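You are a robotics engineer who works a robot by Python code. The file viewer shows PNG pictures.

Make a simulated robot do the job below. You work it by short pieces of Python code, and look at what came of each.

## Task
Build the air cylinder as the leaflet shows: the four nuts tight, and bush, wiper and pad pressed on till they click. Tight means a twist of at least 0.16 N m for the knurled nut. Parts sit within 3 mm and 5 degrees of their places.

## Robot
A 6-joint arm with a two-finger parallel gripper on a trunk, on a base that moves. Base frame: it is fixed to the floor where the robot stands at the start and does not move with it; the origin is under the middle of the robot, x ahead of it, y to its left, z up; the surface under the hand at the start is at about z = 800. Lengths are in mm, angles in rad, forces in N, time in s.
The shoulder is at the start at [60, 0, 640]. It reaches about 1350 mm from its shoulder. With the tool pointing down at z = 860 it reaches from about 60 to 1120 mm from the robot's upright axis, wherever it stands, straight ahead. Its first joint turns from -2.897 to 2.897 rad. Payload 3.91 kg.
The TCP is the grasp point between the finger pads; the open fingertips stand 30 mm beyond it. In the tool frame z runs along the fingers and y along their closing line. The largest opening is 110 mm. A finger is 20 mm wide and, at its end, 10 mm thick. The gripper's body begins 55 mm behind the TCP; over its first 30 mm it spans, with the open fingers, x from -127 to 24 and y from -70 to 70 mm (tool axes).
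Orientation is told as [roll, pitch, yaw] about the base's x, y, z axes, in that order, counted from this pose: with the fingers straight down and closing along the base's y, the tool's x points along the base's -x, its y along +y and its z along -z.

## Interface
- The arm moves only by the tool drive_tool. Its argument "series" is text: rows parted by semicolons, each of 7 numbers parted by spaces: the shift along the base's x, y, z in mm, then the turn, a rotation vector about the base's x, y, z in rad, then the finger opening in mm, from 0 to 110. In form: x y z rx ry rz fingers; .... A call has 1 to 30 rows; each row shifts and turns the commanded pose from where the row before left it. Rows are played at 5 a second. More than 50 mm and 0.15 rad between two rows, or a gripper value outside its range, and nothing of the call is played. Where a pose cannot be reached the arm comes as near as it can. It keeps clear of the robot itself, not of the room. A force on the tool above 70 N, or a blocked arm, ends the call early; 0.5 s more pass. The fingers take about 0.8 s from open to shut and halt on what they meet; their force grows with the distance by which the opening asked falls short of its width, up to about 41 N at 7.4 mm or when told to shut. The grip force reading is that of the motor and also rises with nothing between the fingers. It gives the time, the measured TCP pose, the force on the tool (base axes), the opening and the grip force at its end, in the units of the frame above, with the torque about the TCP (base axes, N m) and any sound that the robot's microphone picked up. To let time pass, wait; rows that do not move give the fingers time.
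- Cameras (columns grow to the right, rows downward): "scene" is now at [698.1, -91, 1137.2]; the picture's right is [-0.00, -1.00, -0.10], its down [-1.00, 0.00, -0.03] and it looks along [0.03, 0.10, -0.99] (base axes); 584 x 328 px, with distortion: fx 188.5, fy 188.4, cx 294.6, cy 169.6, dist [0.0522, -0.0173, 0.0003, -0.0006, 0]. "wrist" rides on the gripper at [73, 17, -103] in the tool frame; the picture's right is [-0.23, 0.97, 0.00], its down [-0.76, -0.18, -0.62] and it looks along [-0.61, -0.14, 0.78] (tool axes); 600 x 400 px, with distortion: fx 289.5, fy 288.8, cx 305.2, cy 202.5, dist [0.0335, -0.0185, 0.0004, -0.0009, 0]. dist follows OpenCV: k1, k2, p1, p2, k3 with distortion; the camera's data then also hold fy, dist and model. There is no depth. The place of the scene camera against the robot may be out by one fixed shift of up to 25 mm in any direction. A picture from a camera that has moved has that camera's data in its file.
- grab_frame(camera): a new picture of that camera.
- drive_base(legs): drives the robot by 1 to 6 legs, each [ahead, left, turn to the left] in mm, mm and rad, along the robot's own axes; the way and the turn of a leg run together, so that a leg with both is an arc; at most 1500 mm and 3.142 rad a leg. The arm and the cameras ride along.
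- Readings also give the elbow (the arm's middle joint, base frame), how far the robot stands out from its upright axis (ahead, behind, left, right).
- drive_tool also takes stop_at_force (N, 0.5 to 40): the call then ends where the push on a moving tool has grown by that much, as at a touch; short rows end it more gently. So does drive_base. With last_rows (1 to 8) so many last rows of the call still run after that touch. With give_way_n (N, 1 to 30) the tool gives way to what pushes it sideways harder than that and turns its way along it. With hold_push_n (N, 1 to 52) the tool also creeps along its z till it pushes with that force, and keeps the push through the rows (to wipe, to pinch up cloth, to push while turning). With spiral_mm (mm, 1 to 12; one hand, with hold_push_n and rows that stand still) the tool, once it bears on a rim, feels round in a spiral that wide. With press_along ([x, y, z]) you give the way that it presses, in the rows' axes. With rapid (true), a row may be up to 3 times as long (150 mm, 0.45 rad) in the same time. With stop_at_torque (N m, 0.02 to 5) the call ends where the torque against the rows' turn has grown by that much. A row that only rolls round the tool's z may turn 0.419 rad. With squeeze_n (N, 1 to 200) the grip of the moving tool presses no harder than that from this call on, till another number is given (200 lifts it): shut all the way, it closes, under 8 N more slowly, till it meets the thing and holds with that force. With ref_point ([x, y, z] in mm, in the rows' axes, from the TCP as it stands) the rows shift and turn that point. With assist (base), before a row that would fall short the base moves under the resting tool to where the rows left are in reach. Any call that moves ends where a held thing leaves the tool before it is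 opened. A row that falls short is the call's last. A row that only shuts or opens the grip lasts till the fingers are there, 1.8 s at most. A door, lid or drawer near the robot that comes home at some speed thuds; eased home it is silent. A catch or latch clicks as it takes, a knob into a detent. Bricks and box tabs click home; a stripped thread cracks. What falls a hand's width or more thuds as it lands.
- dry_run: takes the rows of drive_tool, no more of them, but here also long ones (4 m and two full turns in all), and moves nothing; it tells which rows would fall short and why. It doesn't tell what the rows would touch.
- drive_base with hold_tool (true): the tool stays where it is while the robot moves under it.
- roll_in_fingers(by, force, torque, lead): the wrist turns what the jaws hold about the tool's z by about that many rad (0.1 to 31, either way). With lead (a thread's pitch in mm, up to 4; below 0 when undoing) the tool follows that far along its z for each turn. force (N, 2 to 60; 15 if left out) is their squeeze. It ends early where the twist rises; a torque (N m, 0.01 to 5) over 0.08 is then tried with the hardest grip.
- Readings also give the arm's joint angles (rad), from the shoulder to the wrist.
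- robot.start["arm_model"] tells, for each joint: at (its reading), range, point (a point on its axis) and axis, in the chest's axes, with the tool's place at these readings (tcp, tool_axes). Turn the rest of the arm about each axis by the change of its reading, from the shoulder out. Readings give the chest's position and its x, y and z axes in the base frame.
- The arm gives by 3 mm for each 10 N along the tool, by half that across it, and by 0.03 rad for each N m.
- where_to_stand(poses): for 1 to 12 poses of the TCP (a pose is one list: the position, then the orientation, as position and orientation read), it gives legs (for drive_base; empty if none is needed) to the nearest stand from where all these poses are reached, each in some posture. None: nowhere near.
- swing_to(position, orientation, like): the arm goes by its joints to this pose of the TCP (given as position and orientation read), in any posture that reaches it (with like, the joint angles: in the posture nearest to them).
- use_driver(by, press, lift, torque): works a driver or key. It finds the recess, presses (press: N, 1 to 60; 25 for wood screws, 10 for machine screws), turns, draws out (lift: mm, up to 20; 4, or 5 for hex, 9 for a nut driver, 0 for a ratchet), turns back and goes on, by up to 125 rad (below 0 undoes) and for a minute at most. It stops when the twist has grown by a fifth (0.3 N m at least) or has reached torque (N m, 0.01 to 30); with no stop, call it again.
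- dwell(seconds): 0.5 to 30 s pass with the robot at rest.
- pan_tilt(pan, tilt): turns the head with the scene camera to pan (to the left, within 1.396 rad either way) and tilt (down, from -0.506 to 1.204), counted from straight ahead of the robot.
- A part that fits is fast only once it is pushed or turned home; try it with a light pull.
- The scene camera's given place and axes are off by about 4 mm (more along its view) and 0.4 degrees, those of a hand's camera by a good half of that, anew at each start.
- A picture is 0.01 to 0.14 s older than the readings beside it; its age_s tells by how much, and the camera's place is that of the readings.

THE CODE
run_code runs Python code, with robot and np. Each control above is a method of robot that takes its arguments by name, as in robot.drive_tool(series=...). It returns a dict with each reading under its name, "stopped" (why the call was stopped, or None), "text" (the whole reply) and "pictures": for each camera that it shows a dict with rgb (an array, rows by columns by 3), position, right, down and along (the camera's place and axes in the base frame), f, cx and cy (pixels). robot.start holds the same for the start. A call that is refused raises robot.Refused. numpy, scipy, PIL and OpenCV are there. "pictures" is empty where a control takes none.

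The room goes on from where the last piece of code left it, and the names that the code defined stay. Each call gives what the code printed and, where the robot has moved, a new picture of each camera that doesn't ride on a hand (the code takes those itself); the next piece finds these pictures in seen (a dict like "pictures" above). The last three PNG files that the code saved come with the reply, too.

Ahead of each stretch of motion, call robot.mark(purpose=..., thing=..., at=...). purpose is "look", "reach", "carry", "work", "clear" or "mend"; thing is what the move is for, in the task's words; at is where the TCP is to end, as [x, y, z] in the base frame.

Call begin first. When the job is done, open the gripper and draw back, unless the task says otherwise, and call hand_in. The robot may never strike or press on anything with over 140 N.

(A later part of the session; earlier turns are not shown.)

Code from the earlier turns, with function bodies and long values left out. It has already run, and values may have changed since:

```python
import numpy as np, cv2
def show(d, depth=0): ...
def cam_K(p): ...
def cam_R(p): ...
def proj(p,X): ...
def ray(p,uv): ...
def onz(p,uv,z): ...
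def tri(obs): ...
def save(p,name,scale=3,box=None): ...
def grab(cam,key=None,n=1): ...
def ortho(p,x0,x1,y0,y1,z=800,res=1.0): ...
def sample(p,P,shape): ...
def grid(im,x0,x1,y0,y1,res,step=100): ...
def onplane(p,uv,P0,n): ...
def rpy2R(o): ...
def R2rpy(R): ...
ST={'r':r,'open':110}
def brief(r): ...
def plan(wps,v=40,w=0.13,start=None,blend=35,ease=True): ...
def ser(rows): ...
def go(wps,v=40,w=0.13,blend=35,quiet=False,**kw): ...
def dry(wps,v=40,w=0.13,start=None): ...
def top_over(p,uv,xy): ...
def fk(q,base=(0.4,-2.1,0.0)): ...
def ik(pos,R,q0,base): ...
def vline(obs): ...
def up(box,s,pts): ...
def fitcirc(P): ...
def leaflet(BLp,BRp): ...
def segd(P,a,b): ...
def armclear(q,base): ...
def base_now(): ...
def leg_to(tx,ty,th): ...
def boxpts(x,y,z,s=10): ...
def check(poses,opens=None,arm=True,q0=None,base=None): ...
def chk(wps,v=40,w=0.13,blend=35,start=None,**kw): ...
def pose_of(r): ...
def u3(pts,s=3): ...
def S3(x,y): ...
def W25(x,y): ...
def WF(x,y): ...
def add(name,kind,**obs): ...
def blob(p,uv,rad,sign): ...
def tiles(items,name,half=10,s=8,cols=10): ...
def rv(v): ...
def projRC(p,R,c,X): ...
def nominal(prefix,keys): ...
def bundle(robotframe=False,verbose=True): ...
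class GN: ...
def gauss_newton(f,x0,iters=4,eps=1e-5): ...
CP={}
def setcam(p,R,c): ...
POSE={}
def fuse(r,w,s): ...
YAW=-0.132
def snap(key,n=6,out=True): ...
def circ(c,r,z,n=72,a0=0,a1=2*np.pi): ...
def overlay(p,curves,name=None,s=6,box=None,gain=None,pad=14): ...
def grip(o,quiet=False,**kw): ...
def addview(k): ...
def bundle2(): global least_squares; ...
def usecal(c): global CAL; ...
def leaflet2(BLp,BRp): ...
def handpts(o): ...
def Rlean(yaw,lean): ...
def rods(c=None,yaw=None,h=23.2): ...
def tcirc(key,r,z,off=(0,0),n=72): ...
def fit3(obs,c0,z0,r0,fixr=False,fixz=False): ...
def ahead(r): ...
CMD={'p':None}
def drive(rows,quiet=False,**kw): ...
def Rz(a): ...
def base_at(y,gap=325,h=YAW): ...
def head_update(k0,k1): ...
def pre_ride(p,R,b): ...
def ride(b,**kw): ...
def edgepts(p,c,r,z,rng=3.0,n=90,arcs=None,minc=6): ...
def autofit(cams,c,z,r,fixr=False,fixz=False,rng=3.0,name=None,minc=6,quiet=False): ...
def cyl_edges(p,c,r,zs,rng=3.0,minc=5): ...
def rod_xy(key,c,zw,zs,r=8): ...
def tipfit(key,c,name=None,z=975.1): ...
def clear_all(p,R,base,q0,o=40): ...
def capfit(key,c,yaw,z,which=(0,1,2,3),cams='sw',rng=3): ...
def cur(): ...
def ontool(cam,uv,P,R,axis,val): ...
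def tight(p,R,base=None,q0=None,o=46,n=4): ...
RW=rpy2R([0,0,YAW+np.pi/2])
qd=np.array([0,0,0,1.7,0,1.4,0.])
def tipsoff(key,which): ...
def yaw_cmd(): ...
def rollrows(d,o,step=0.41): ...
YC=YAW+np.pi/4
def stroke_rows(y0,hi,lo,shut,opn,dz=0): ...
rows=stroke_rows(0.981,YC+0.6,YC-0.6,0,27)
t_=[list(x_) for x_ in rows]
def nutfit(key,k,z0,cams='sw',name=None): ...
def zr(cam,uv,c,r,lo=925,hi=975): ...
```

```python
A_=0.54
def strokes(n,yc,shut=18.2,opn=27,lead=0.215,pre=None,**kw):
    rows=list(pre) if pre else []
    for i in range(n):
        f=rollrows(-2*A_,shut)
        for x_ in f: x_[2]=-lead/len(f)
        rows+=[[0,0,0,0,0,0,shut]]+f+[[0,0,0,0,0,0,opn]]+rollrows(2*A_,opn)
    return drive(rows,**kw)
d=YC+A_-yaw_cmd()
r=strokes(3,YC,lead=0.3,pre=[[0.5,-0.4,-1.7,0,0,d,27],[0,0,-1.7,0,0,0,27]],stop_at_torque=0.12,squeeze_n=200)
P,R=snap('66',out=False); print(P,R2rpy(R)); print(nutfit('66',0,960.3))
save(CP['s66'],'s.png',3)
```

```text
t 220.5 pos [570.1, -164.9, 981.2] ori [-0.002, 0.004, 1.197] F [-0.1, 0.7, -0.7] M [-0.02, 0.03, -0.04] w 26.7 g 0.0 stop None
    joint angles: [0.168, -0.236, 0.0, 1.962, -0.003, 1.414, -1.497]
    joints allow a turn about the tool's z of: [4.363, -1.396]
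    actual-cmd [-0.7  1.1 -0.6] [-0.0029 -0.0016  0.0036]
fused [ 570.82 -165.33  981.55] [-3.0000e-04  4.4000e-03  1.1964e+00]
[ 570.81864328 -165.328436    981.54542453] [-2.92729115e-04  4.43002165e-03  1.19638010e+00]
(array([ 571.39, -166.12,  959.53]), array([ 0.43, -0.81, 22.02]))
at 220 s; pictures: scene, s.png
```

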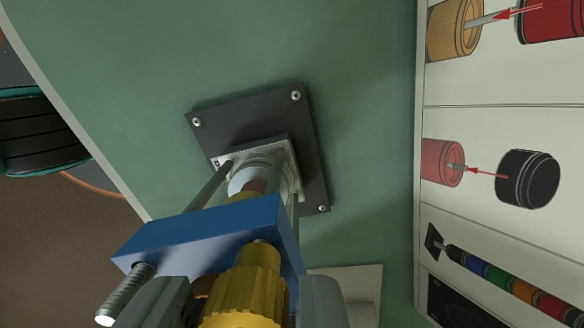

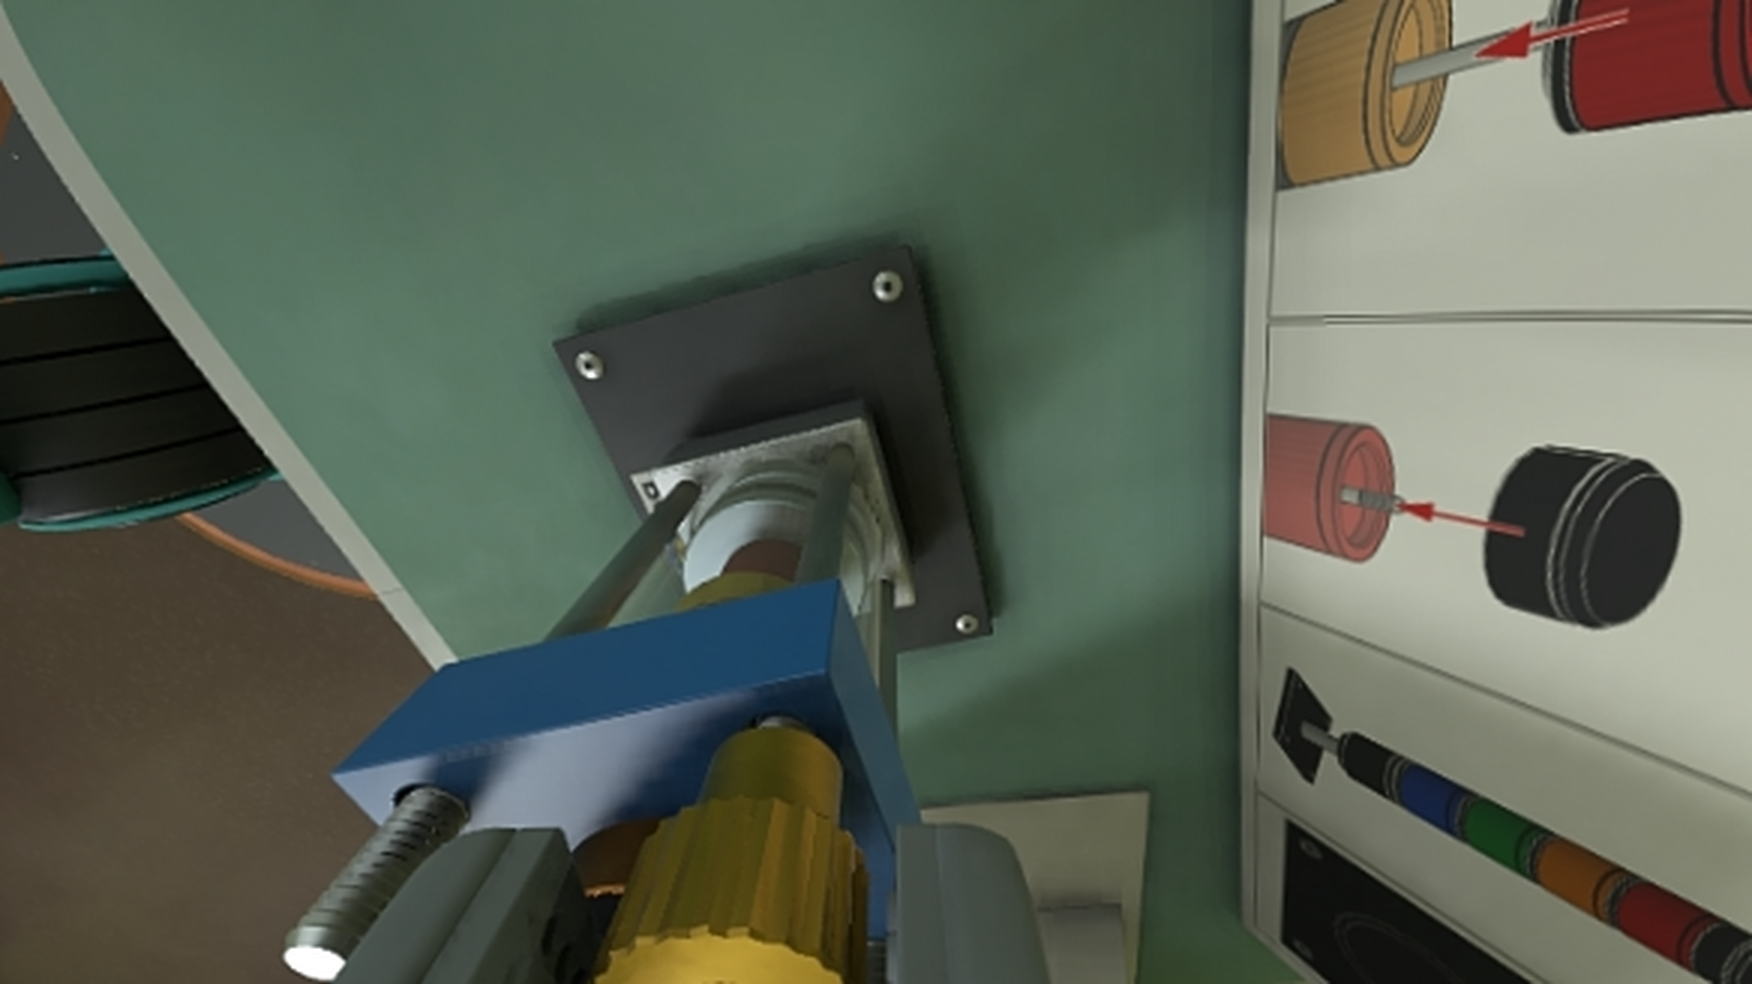

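```python
for i in range(2):
    r=strokes(3,YC,stop_at_torque=0.12,pre=[[0.4,-0.3,0,0,0,0,27]] if False else None)
    if r['stopped']: break
P,R=snap('67',out=False); print(P,R2rpy(R)); print(nutfit('67',0,958.5))
from PIL import Image
def pair(keys,box,s=8,cam='s',name='a.png',gain=1.0):
    ims=[]
    for k in keys:
        im=Image.fromarray(np.clip(CP[cam+k]['rgb'].astype(float)*gain,0,255).astype(np.uint8)).crop(box); ims.append(im.resize((im.width*s,im.height*s),Image.BICUBIC))
    W=Image.new('RGB',(sum(i.width for i in ims),ims[0].height)); x_=0
    for i in ims: W.paste(i,(x_,0)); x_+=i.width
    W.save(name)
pair(['65','66','67'],(230,205,295,285),9)
```

```text
t 227.7 pos [570.4, -165.3, 980.7] ori [-0.003, 0.002, 1.197] F [-0.4, -0.1, -0.7] M [0.0, -0.01, -0.04] w 26.8 g 0.1 stop None
    joint angles: [0.169, -0.236, 0.0, 1.962, -0.002, 1.412, -1.503]
    joints allow a turn about the tool's z of: [4.363, -1.396]
    actual-cmd [-0.4  0.7 -0.5] [-0.0014 -0.0033  0.0036]
t 235.1 pos [572.1, -165.4, 980.4] ori [-0.003, 0.003, 1.199] F [0.1, 0.0, -0.4] M [0.0, 0.0, 0.03] w 27.1 g 0.0 stop None
    joint angles: [0.169, -0.237, 0.0, 1.965, -0.003, 1.407, -1.503]
    joints allow a turn about the tool's z of: [4.363, -1.396]
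    actual-cmd [ 1.3  0.6 -0.2] [-0.0023 -0.0029  0.0056]
fused [ 571.91 -166.25  980.  ] [-0.0036  0.0034  1.1991]
[ 571.9145465  -166.25165329  980.00326178] [-0.00361794  0.00338978  1.19908486]
(array([ 572.2 , -166.38,  958.87]), array([-0.05, -0.24, 21.13]))
at 235 s; pictures: scene, a.png
```

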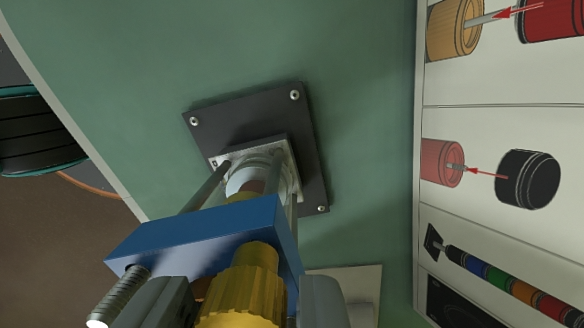

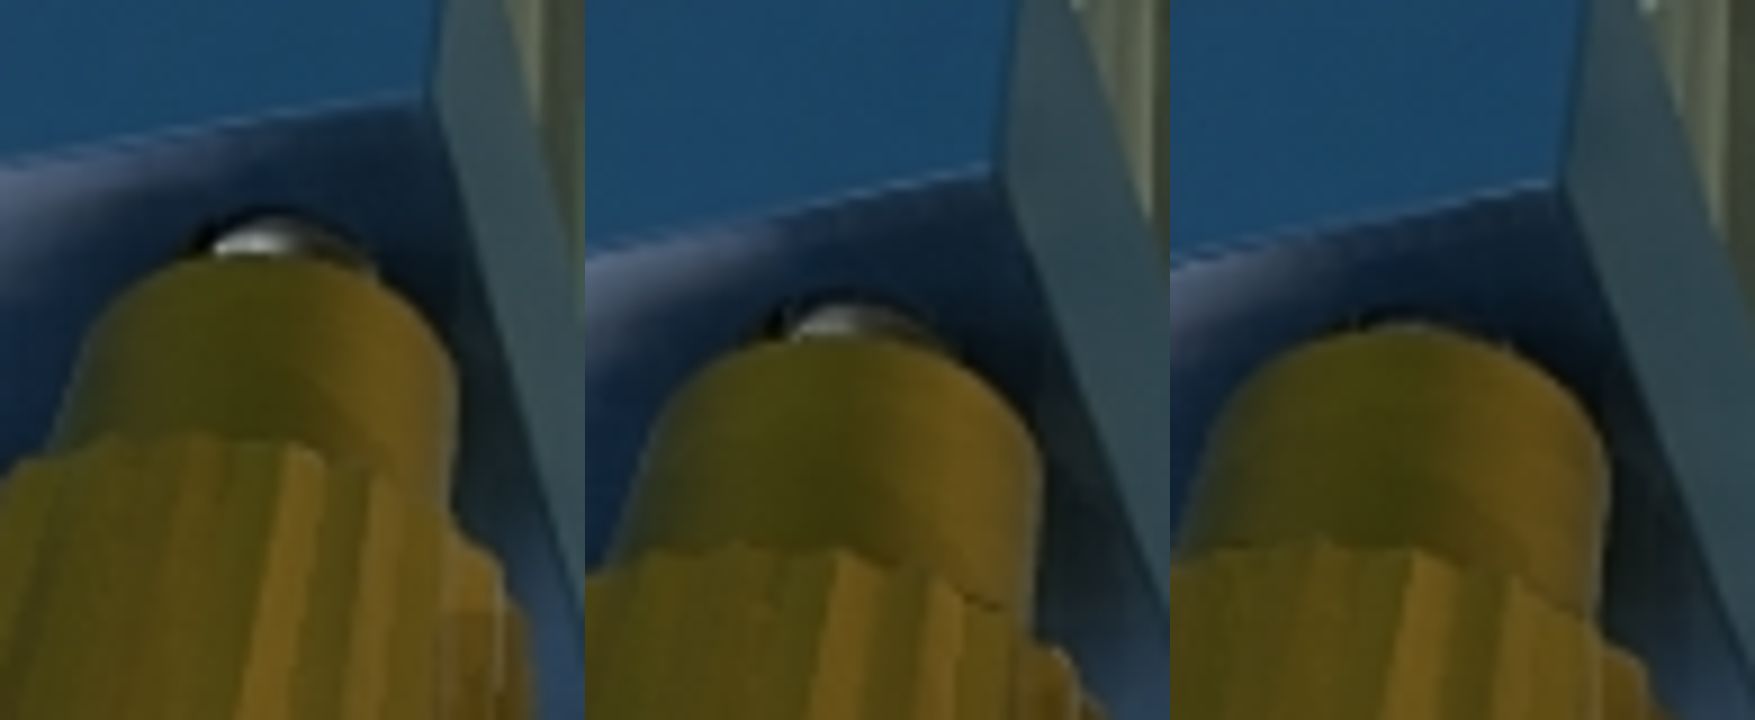

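```python
for i in range(6):
    r=strokes(3,YC,stop_at_torque=0.12,quiet=True)
    print(i,r['t'],r['position'],r['orientation'],r['force'],r['moment'],r['gripper_width'],r['stopped'],r.get('heard'))
    if r['stopped'] or r.get('heard'): break
P,R=snap('68'); print(P,R2rpy(R)); print(nutfit('68',0,956))
```

```text
0 242.5 [569.5, -165.5, 976.7] [0.001, 0.004, 1.191] [0.3, 0.2, -0.8] [0.02, 0.01, -0.04] 27.1 None None
1 250.1 [572.5, -166.3, 977.9] [-0.004, 0.006, 1.195] [0.2, -0.3, 1.2] [0.01, -0.01, 0.01] 27.3 None None
2 257.3 [571.7, -166.1, 976.4] [0.001, 0.002, 1.2] [0.5, 1.4, 0.3] [0.02, 0.0, -0.01] 27.3 None None
3 264.5 [570.3, -164.5, 975.2] [-0.001, 0.004, 1.199] [-0.2, -1.4, -0.1] [0.0, -0.01, 0.0] 26.9 None None
4 271.7 [570.0, -166.3, 975.2] [-0.004, -0.001, 1.2] [-0.3, -0.2, -0.3] [0.0, 0.02, 0.02] 26.9 None None
5 278.7 [570.5, -165.4, 975.4] [0.002, 0.004, 1.193] [-0.3, -0.9, -0.2] [-0.03, 0.0, 0.0] 27.0 None None
fused [ 571.12 -165.47  974.83] [0.0017 0.0047 1.193 ]
[ 571.11827788 -165.46834805  974.83280973] [0.00165631 0.00472185 1.19302619]
(array([ 571.37, -165.91,  955.46]), array([ 0.22, -0.43, 19.38]))
at 279 s; pictures: scene, s.png, w.png
```

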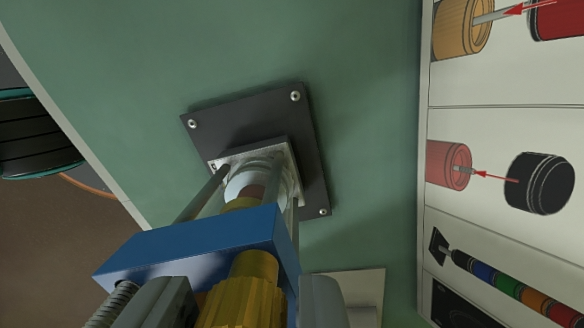

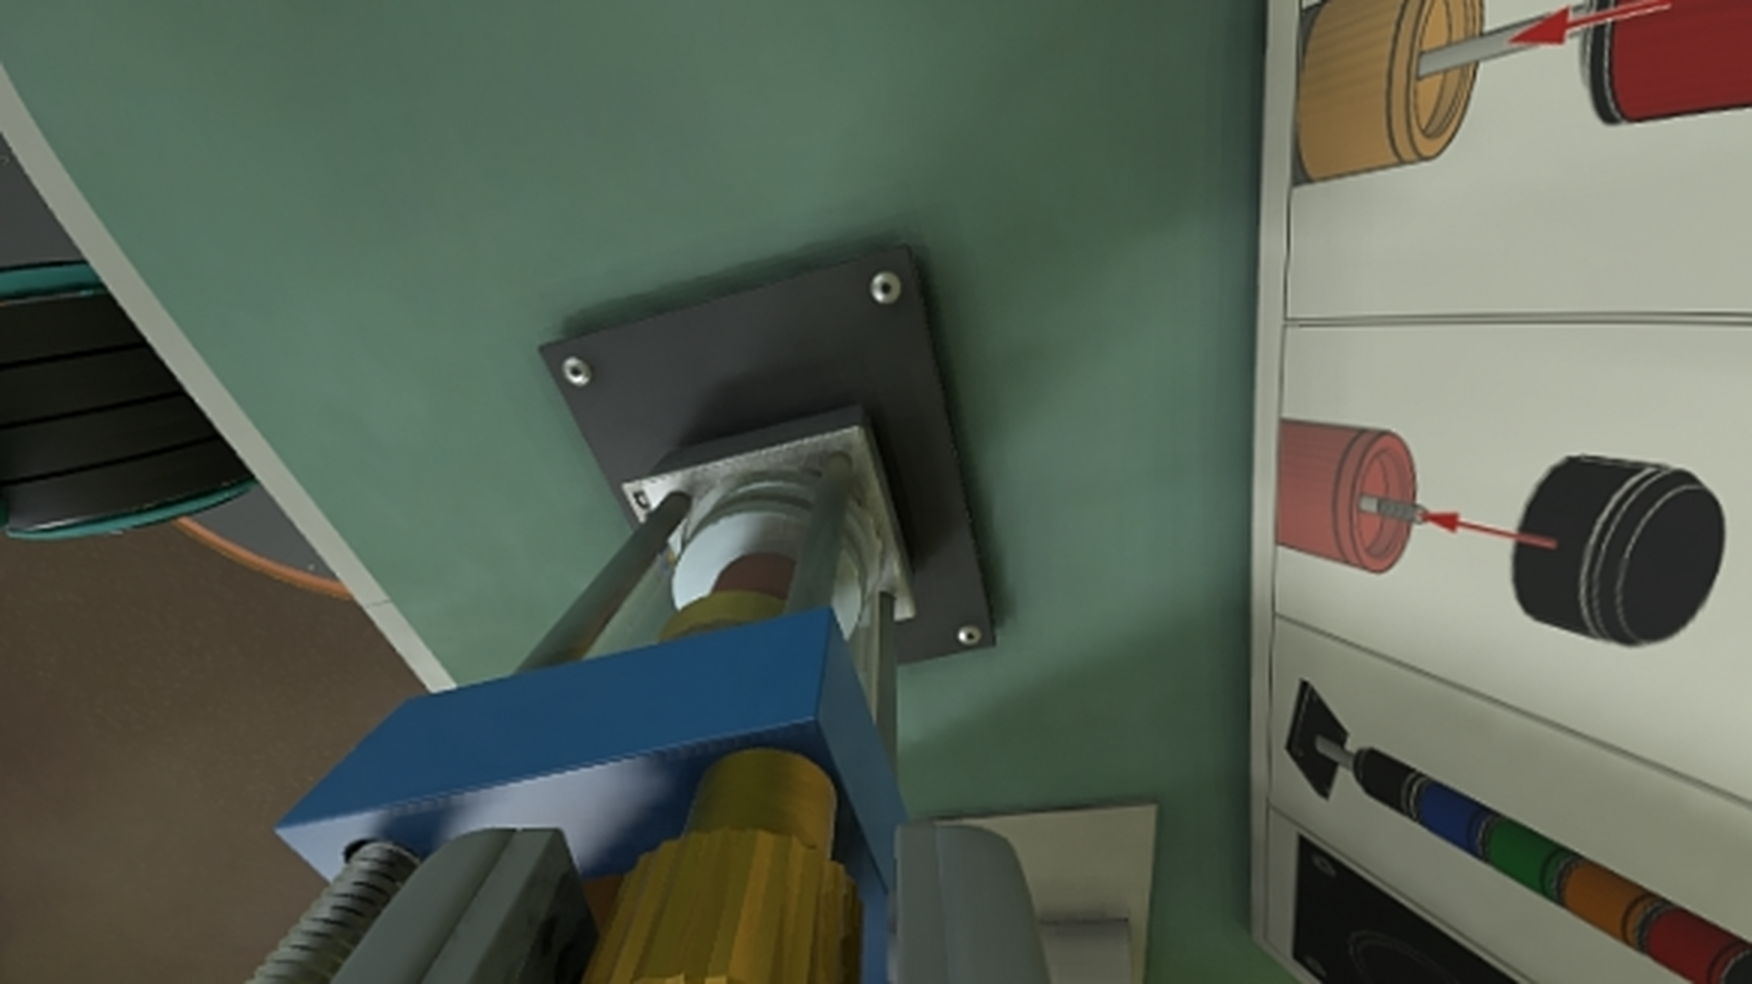

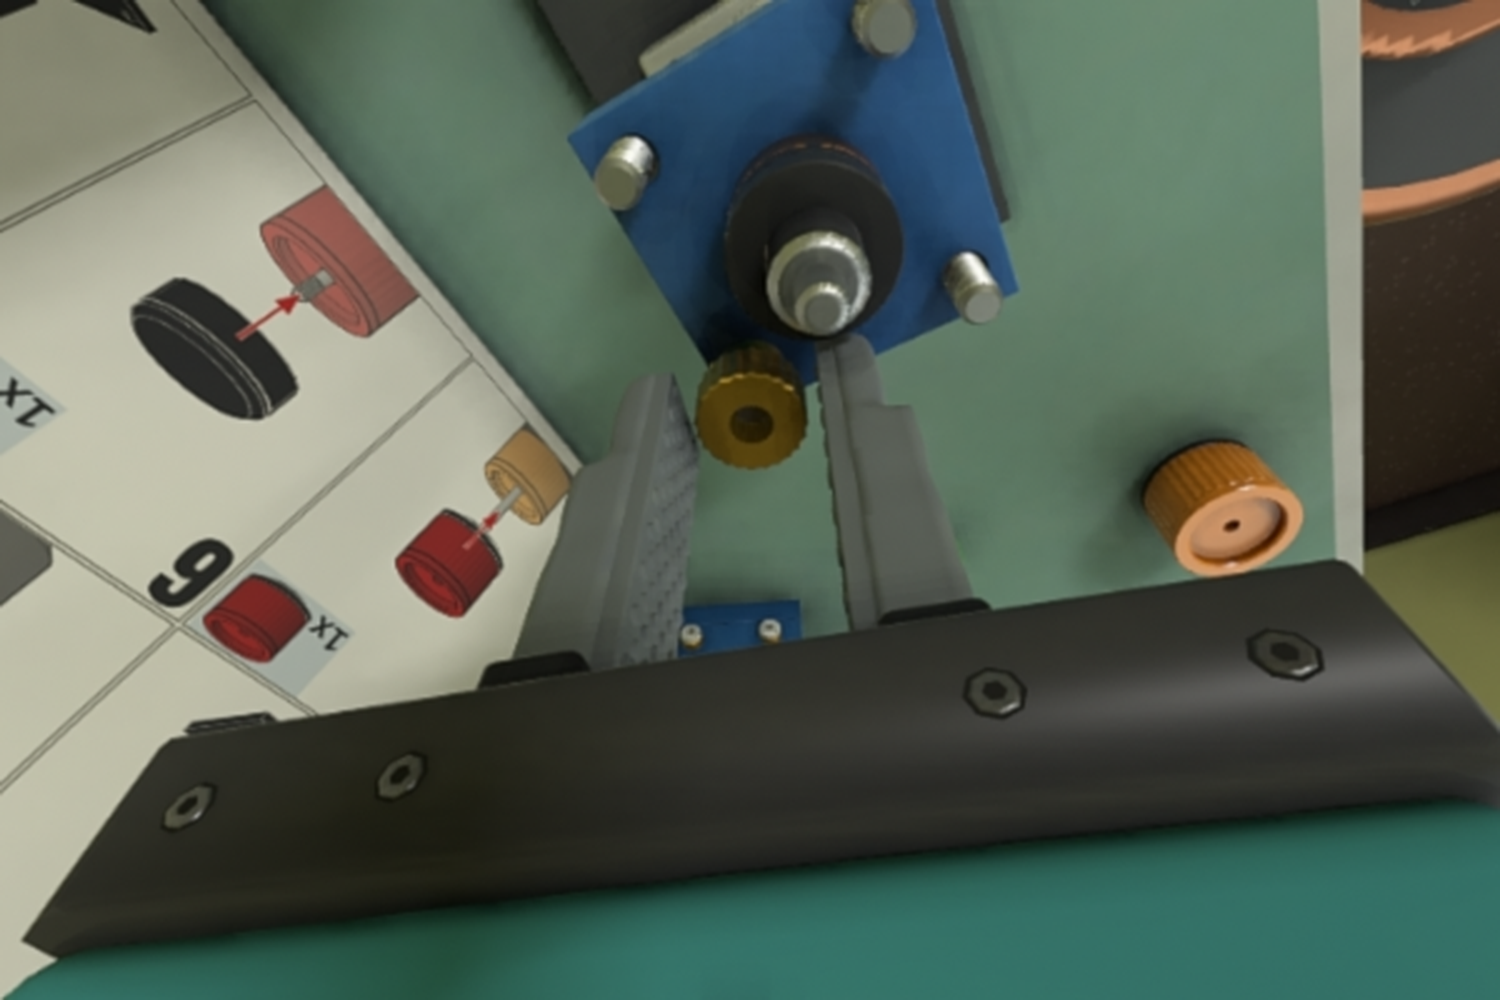

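```python
rows=[[0,0,0,0,0,0,0]]+rollrows(-1.0,0,step=0.051)
r=drive(rows,stop_at_torque=0.2)
print(r['text'][:400])
P,R=snap('69',out=False); print(P,R2rpy(R))
pair(['68','69'],(200,205,320,328),7)
```

```text
t 283.5 pos [572.3, -166.1, 974.2] ori [0.004, 0.001, 0.2] F [6.1, -1.3, -0.2] M [0.03, -0.04, 0.04] w 20.6 g 41.4 stop None
    joint angles: [0.169, -0.234, 0.0, 1.972, 0.0, 1.401, -0.506]
    joints allow a turn about the tool's z of: [3.491, -2.443]
    actual-cmd [ 1.5 -0.1 -2.5] [0.0053 0.0006 0.0066]
t: 283.5
position: [572.3, -166.1, 974.2]
orientation: [0.004, 0.001, 0.2]
force: [6.1, -1.3, -0.2]
moment: [0.03, -0.04, 0.04]
gripper_width: 20.6
grasp_force: 41.4
joint angles: [0.169, -0.234, 0.0, 1.972, 0.0, 1.401, -0.506]
elbow: [47.1, -1.2, 1228.5]
joints allow a turn about the tool's z of: [3.491, -2.443]
robot x, y, heading: [77.7, -23.7, -0.129]
stands out: [628.0, 305.0, 305.0, 305.0]
c
fused [ 572.09 -166.43  974.07] [0.0025 0.0026 0.2002]
[ 572.09195077 -166.42648827  974.0714736 ] [0.00251234 0.00261848 0.20017657]
at 283 s; pictures: scene, a.png
```

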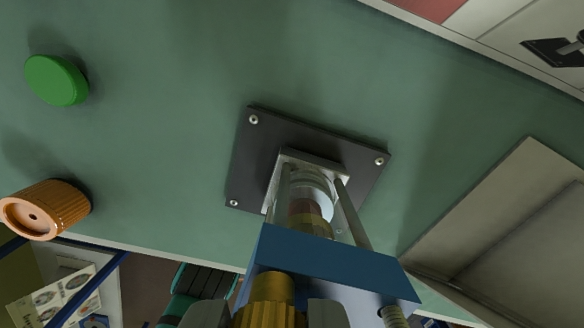

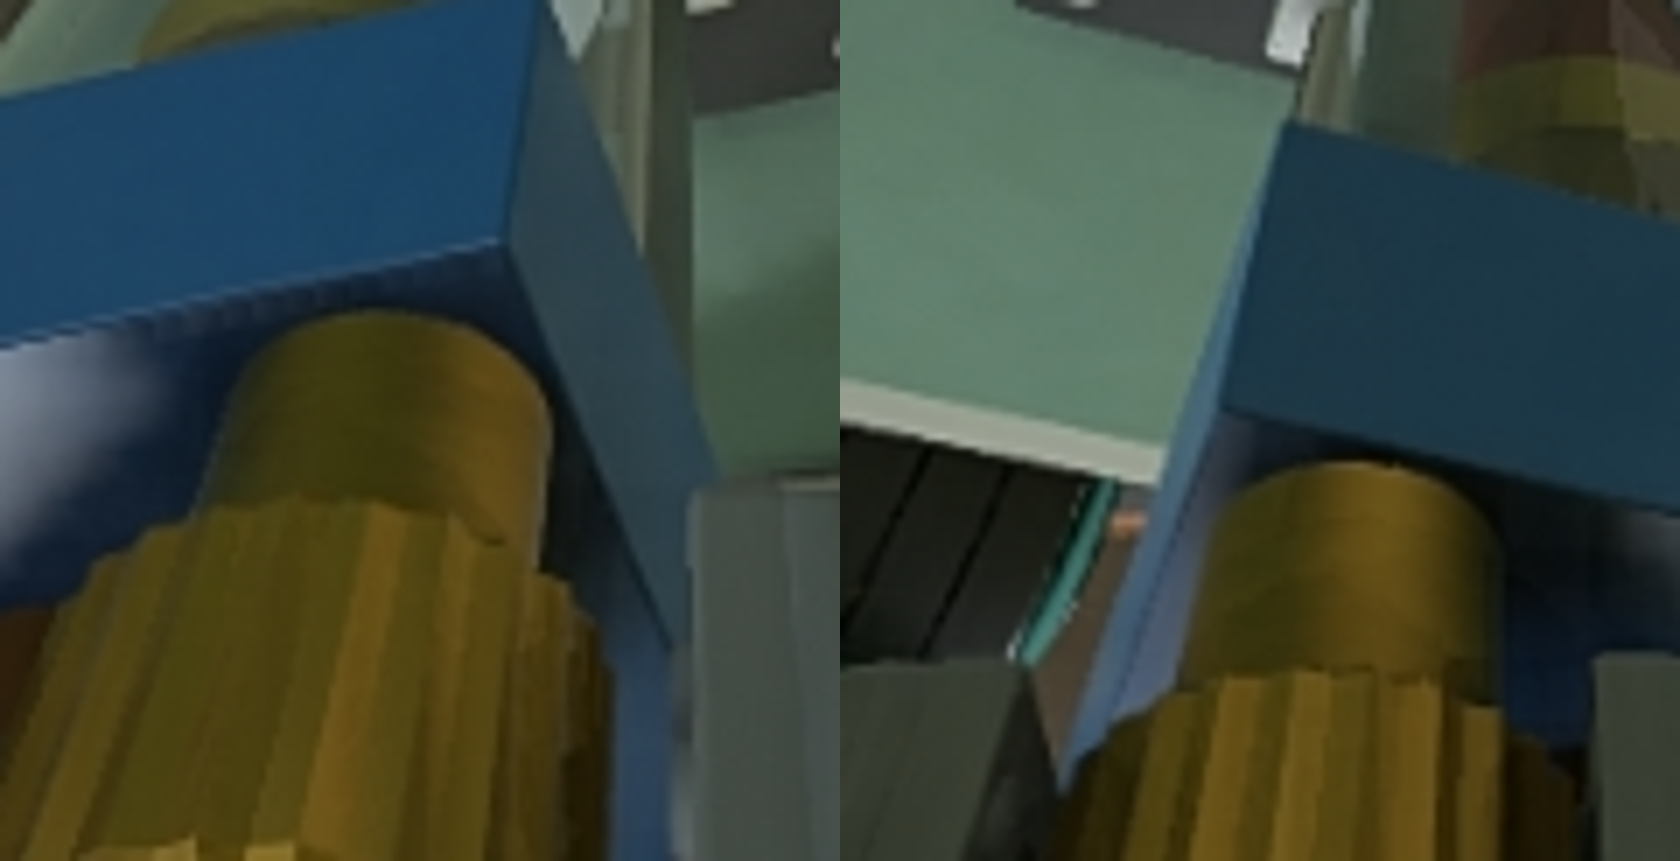

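```python
bx=(200,205,320,328)
ex=np.array([np.cos(YAW),np.sin(YAW)]); ey=np.array([-np.sin(YAW),np.cos(YAW)])
for key,cor,bot,cb in [('68',(500,240),[(385,310),(300,325),(470,322)],None),('69',(1222-840,408),[(1360-840,461),(1280-840,476),(1440-840,478)],None)]:
    cam=CP['s'+key]
    for zc in [933.5,934.0]:
        Xc=onz(cam,up(bx,7,[cor]),zc)[0]
        c_=Xc[:2]-8.5*ex-8.5*ey
        print(key,zc,'corner',Xc.round(2),'rod',c_.round(2),[zr(cam,up(bx,7,[b_]),c_,7.4,925,942) for b_ in bot])
print(nutfit('69',0,955.3,cams='w'))
```

```text
68 933.5 corner [ 579.98 -158.49  933.5 ] rod [ 570.44 -165.8 ] [array([934.5]), array([925.6, 934.9]), array([933.9])]
68 934.0 corner [ 580.26 -158.04  934.  ] rod [ 570.71 -165.35] [array([935.]), array([926. , 935.4]), array([934.3])]
69 933.5 corner [ 580.67 -158.72  933.5 ] rod [ 571.12 -166.03] [array([933.6]), array([925.1, 934. ]), array([933.2])]
69 934.0 corner [ 581.32 -158.75  934.  ] rod [ 571.78 -166.06] [array([934.1]), array([925.6, 934.4]), array([925.1, 933.8])]
(array([ 572.04, -166.71,  954.27]), array([ 0.06, -0.32, 19.8 ]))
at 283 s; pictures: none, as the robot has not moved
```

```python
def tighten(yc,torque=0.2,step=0.07,shift=(0,0,0),shut=0,opened=False):
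    back=rollrows(yc+A_-yaw_cmd(),27)
    for x_ in back: x_[2]=shift[2]/len(back)
    rows=([] if opened else [[0,0,0,0,0,0,27]])+back
    if shift[0] or shift[1]: rows.append([shift[0],shift[1],0,0,0,0,27])
    rows.append([0,0,0,0,0,0,shut])
    drive(rows,quiet=True)
    p_,R_=cur()
    r=drive(rollrows(-2*A_,shut,step=step),stop_at_torque=torque)
    if CMD['p'] is None:
        CMD['p']=p_; CMD['R']=Rz(r['orientation'][2]-R2rpy(R_)[2])@R_
    return r
r=tighten(YC,shift=(0.6,0,0.8))
```

```text
t 291.0 pos [571.1, -166.2, 975.6] ori [-0.003, 0.002, 0.122] F [1.3, -1.7, 0.7] M [-0.05, -0.03, 0.19] w 20.5 g 41.2 stop None
    joint angles: [0.169, -0.236, 0.0, 1.974, -0.002, 1.401, -0.426]
    joints allow a turn about the tool's z of: [3.316, -2.443]
    actual-cmd [-0.3 -0.2 -1.9] [-0.0016  0.0004  0.0086]
at 291 s; pictures: scene
```

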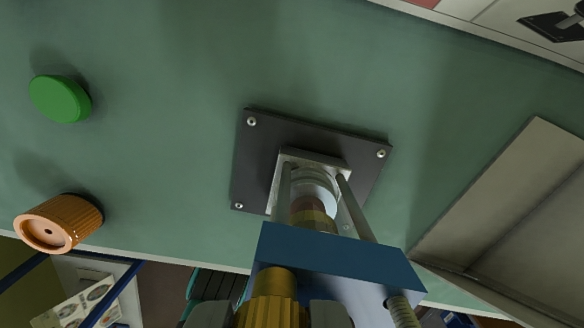

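```python
def meanM(n=12):
    ms=[]; fs=[]
    for i in range(n):
        g=robot.grab_frame(camera='wrist')
        if 'moment' not in g: print(g.keys()); return None
        ms.append(g['moment']); fs.append(g['force'])
    return np.round(np.mean(ms,0),3), np.round(np.std(ms,0),3), np.round(np.mean(fs,0),2), g['t']
print(meanM())
```

```text
dict_keys(['stopped', 'text', 'taken', 'pictures'])
None
at 291 s; pictures: none, as the robot has not moved
```

```python
def nip(yc,back=0.6,torque=0.24,step=0.04):
    y0=yaw_cmd(); yb=min(y0+back,yc+A_)
    drive([[0,0,0,0,0,0,27]]+rollrows(yb-y0,27)+[[0,0,0,0,0,0,0]],quiet=True)
    p_,R_=cur()
    r=drive(rollrows(yc-A_-yb,0,step=step)[:30],stop_at_torque=torque)
    if CMD['p'] is None:
        CMD['p']=p_; CMD['R']=Rz(r['orientation'][2]-R2rpy(R_)[2])@R_
    return r
print(Rz(0.1).round(3))
r=nip(YC)
```

```text
[[ 0.995 -0.1    0.   ]
 [ 0.1    0.995  0.   ]
 [ 0.     0.     1.   ]]
t 295.1 pos [571.7, -165.5, 976.8] ori [0.002, -0.002, 0.532] F [1.7, -0.1, -0.1] M [-0.04, -0.01, -0.13] w 20.5 g 40.7 stop stopped in row 6: the torque grew by the amount asked; the commanded pose is now the measured one
    joint angles: [0.171, -0.236, 0.0, 1.972, 0.002, 1.403, -0.841]
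    joints allow a turn about the tool's z of: [3.84, -2.094]
    stopped in row 6: the torque grew by the amount asked; the commanded pose is now the measured one
at 295 s; pictures: scene
```

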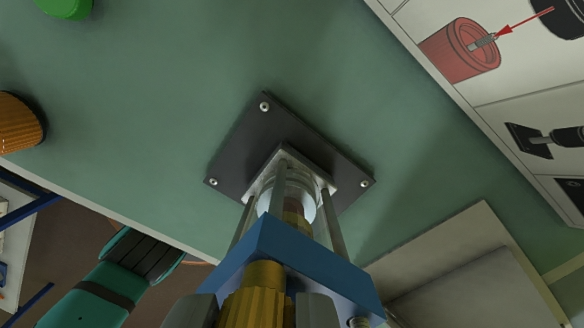

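```python
CMD['p']=None
ST['fused_for']=None
r=drive(rollrows(-0.09,0,step=0.031)+[[0,0,0,0,0,0,0]]*2)
print(r['text'][:330])
```

```text
t 296.2 pos [571.9, -165.4, 976.8] ori [0.0, 0.002, 0.464] F [-2.1, -2.3, 0.7] M [-0.02, -0.02, 0.24] w 20.5 g 41.0 stop None
    mean force: [-1.83, -2.35, 0.45]
    joint angles: [0.169, -0.234, 0.0, 1.97, -0.002, 1.405, -0.768]
    joints allow a turn about the tool's z of: [3.665, -2.094]
    actual-cmd [0.2 0.1 0. ] [-0.0036  0.0025  0.022 ]
t: 296.2
position: [571.9, -165.4, 976.8]
orientation: [0.0, 0.002, 0.464]
force: [-2.1, -2.3, 0.7]
mean force: [-1.83, -2.35, 0.45]
moment: [-0.02, -0.02, 0.24]
gripper_width: 20.5
grasp_force: 41.0
joint angles: [0.169, -0.234, 0.0, 1.97, -0.002, 1.405, -0.768]
elbow: [48.5, -2.8, 1227.9]
joints allow a turn about the tool's z
at 296 s; pictures: scene
```

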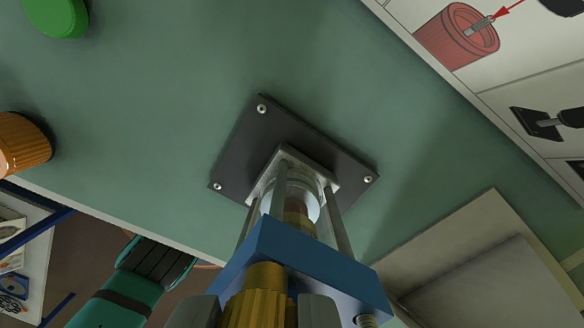

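```python
pp,_=cur()
up1=np.array([pp[0],pp[1],1045.])
b1=base_at(150); print(b1, base_now())
R1=rpy2R([0,0,0.65])
b0=base_now()
off=np.array([b1[0]-b0[0],b1[1]-b0[1],0])
ST['open']=32
wpsB=[([545,540,1040],RW,34),([612,850,960],RW,34),([623.6,882.5,880],RW,34)]
rows_,poses=plan(wpsB,48,0.13,start=(up1+off,R1))
ST['open']=0
for (p_,R_) in poses[::2]+poses[-1:]:
    print(np.round(p_), tight(p_,R_,base=b1,q0=qd,o=34,n=3)[2])
```

```text
(98.94999999999999, 150, -0.132) [ 77.7   -23.7    -0.129]
[ 592.   24. 1045.] [('head-left', 120), ('fing-cyl', 175), ('fing-left', 190)]
[ 584.  103. 1044.] [('head-left', 94), ('fing-left', 146), ('palm-left', 160)]
[ 576.  197. 1043.] [('head-left', 127), ('fing-left', 130), ('palm-left', 142)]
[ 567.  291. 1042.] [('fing-left', 155), ('head-left', 163), ('palm-left', 167)]
[ 559.  386. 1041.] [('head-srod', 100), ('palm-srod', 179), ('fing-srod', 180)]
[ 550.  480. 1041.] [('head-srod', 69), ('fing-srod', 93), ('palm-srod', 98)]
[ 552.  573. 1031.] [('fing-srod', 54), ('palm-srod', 60), ('head-srod', 75)]
[ 572.  663. 1008.] [('palm-srod', 79), ('fing-srod', 95), ('cam-srod', 98)]
[591. 753. 985.] [('cam-srod', 124), ('wrist-srod', 155), ('palm-srod', 162)]
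[610. 840. 958.] [('head-lwall', 110), ('upper-edge', 166), ('wrist-lwall', 183)]
[622. 877. 894.] [('head-lwall', 72), ('wrist-lwall', 145), ('palm-table', 149)]
[624. 882. 880.] [('head-lwall', 66), ('palm-table', 135), ('head-table', 135)]
at 296 s; pictures: none, as the robot has not moved
```

```python
robot.mark(purpose="clear",thing="knurled nut",at=[571.5,-165.5,1045])
grip(29,quiet=True)
go([([pp[0],pp[1],1010],None,30),(up1,R1,34)],v=40,quiet=True)
robot.mark(purpose="reach",thing="knurled nut",at=[623.6,882.5,843])
r=ride(b1)
print(base_now(),cur()[0])
chk(wpsB,v=48)
r=go(wpsB,v=48)
P,R=snap('70')
```

```text
t 300.2 pos [593.4, 0.0, 1043.1] ori [0.001, -0.001, 0.657] F [-0.1, 0.0, 0.3] M [0.03, -0.01, 0.01] w 34.0 g 0.0 stop None
    joint angles: [0.171, -0.236, 0.0, 1.85, 0.002, 1.527, -0.967]
base [ 9.980e+01  1.497e+02 -1.380e-01]
[ 9.980e+01  1.497e+02 -1.380e-01] [ 593.4    0.  1043.1]
22 rows
close: {'fing-srod': (54, 12), 'palm-srod': (53, 13)} ik err 0.0 q end [-1.15  0.5   0.    1.25  0.    1.39 -0.43]
t 305.8 pos [624.6, 884.4, 881.6] ori [0.002, -0.002, 1.437] F [0.0, 0.8, -0.4] M [0.02, 0.0, 0.02] w 34.0 g 0.1 stop None
    joint angles: [-1.148, 0.501, 0.0, 1.241, 0.0, 1.395, -0.426]
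    joints allow a turn about the tool's z of: [3.316, -2.443]
    actual-cmd [1.  1.9 1.6] [ 0.0022  0.0017 -0.0018]
fused [624.47 883.6  881.13] [ 1.500e-03 -1.200e-03  1.437e+00]
at 306 s; pictures: scene, s.png, w.png
```

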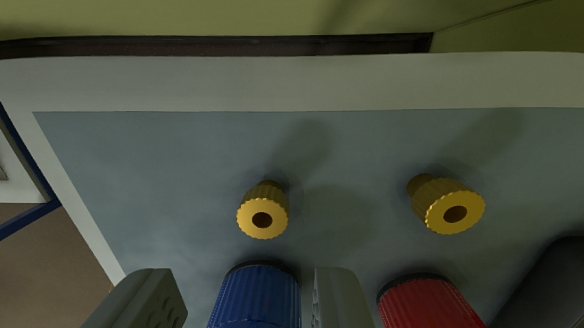

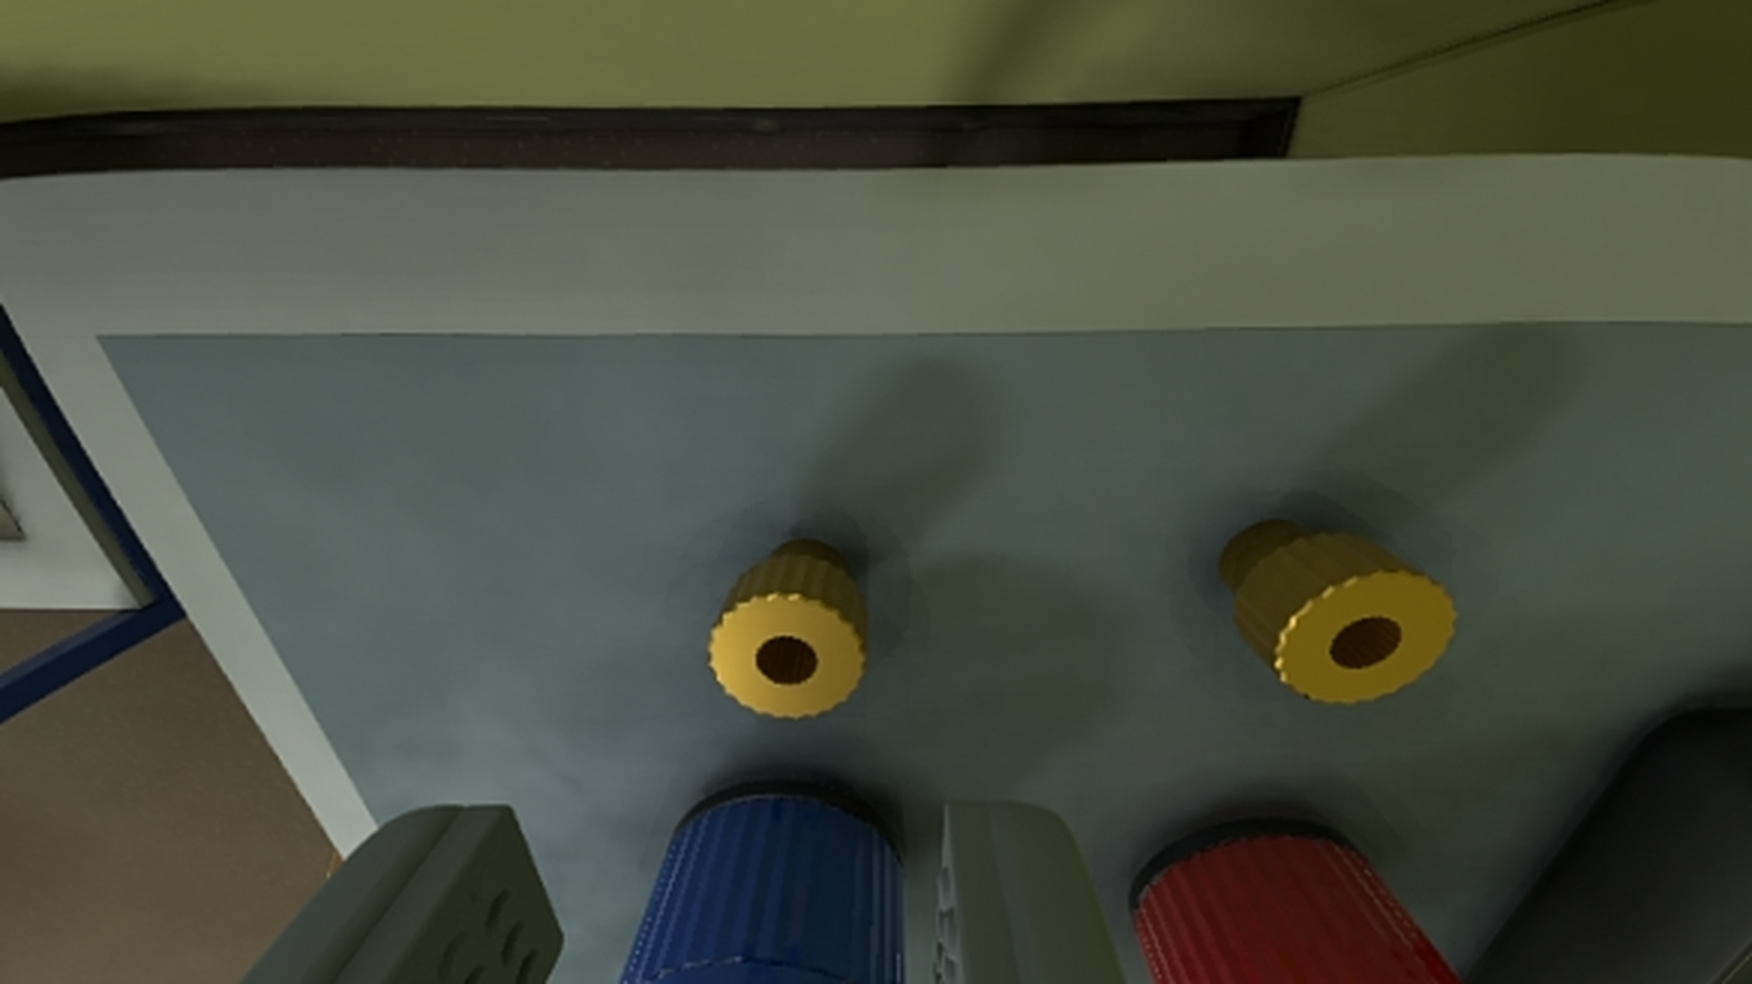

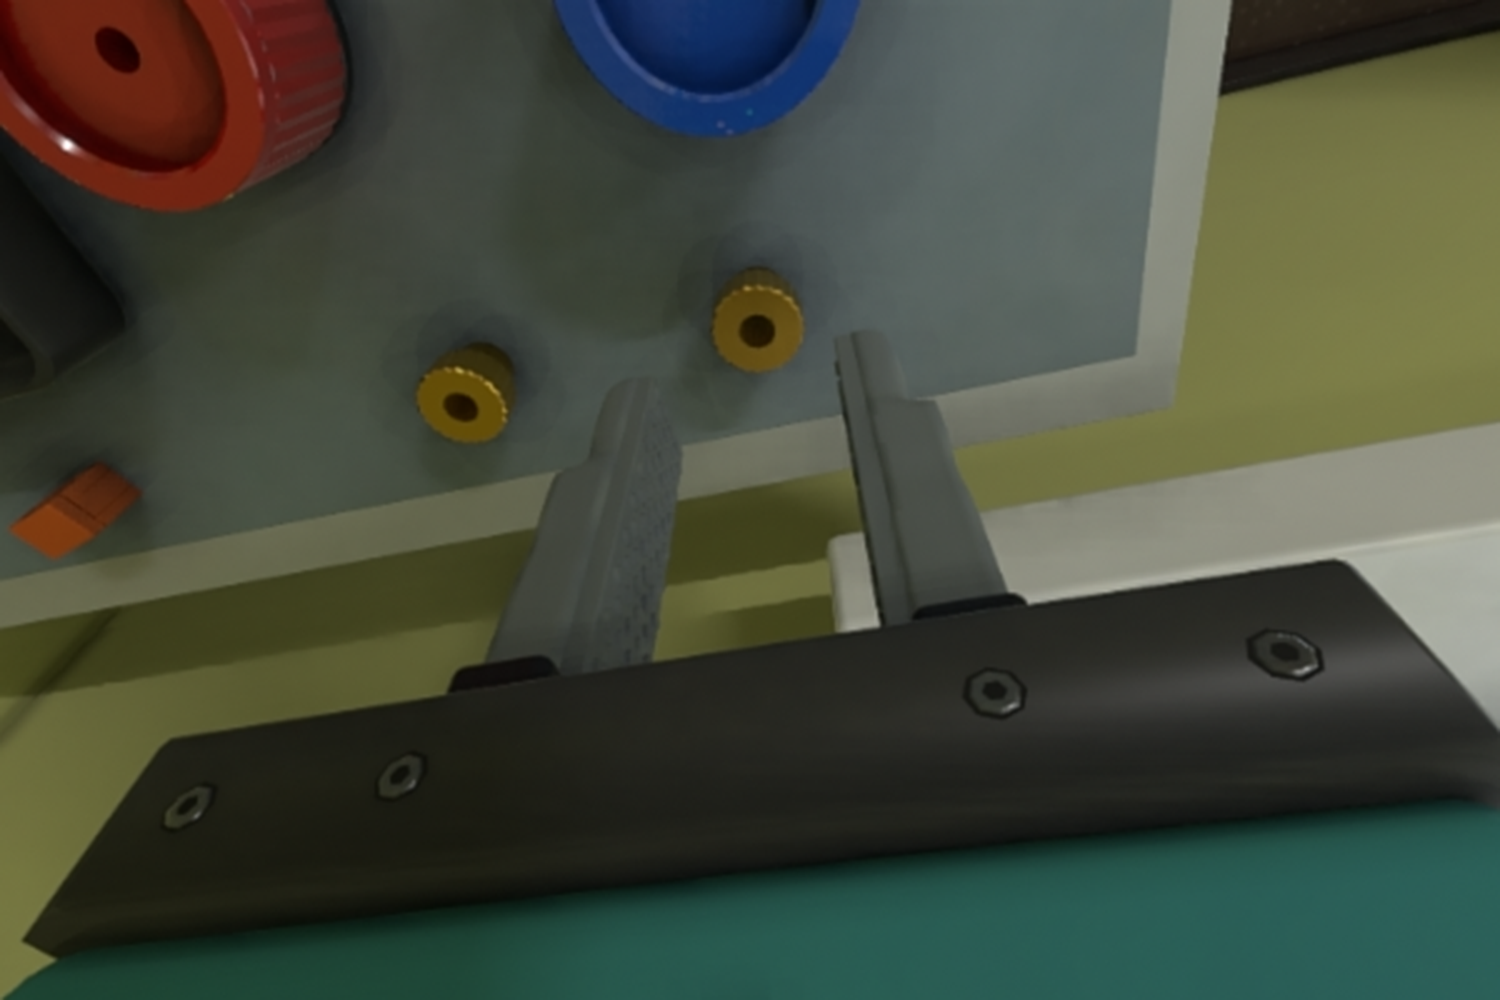

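```python
def nut_on_table(key,spx,wpx):
    X=tri([(CP['s'+key],S3(*spx)),(CP['w'+key],W25(*wpx))])[0]
    return autofit([('s'+key,None),('w'+key,None)],X[:2],X[2],4.15,rng=2)
nB=nut_on_table('70',(786,660),(757,331)); nA=nut_on_table('70',(1365,642),(460,406))
def onplane(cam,uv,n,val):
    C=cam['position']; A=onz(cam,uv,C[2]-100)[0]; d=A-C; n3=np.array([n[0],n[1],0.]); t=(val-C@n3)/(d@n3); return C+t*d
for uv in [(835,537),(1495,425),(1495,522),(850,610)]:
    print(uv,[onplane(CP['w70'],W25(*uv),ey,v_).round() for v_ in (1135,1100)])
print('table edge',onz(CP['s70'],S3(800,168),800)[0][:2]@ey, 'wall foot', onz(CP['s70'],S3(800,135),0)[0][:2]@ey, 'skirting top',onz(CP['s70'],S3(800,106),80)[0][:2]@ey, P[:2]@ey)
```

```text
fit [623.46 883.11 822.02   4.15] med 0.07 [90, 90]
fit [699.95 876.18 821.88   4.15] med 0.07 [90, 90]
(835, 537) [array([ 647., 1059.,  696.]), array([ 640., 1025.,  736.])]
(1495, 425) [array([ 347., 1099.,  699.]), array([ 382., 1059.,  738.])]
(1495, 522) [array([ 388., 1093.,  756.]), array([ 417., 1054.,  788.])]
(850, 610) [array([ 645., 1059.,  748.]), array([ 638., 1025.,  781.])]
table edge 1017.7160528209474 wall foot 1127.5655703101552 skirting top 1144.4503629639792 958.1060627443787
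at 306 s; pictures: none, as the robot has not moved
```

```python
r=go([([nB[0]-0.2,nB[1]-0.4,842.5],RW,28)],v=20,stop_at_force=10)
P,R=snap('71',out=False); print(P,R2rpy(R))
b=autofit([('w71',None)],nB[:2],821.7,4.15,fixz=True,name=None,rng=2); print(R.T@(np.array([b[0],b[1],800])-P))
save(CP['w71'],'w.png',2.5)
```

```text
t 308.2 pos [623.1, 884.7, 843.5] ori [0.002, 0.003, 1.437] F [-1.3, 0.3, 0.1] M [0.02, 0.0, -0.01] w 28.3 g 0.1 stop None
    joint angles: [-1.15, 0.511, 0.0, 1.29, 0.0, 1.339, -0.424]
    joints allow a turn about the tool's z of: [3.316, -2.443]
    actual-cmd [-0.2  2.   1. ] [-0.0027  0.0024 -0.0018]
fused [623.54 884.47 843.9 ] [0.0025 0.004  1.4369]
[623.54248469 884.4698167  843.89806213] [0.00248359 0.00403817 1.43689353]
fit [623.86 882.19 821.7    4.14] med 0.04 [90]
[ 2.03443234 -0.73133654 43.90495456]
at 308 s; pictures: scene, w.png
```

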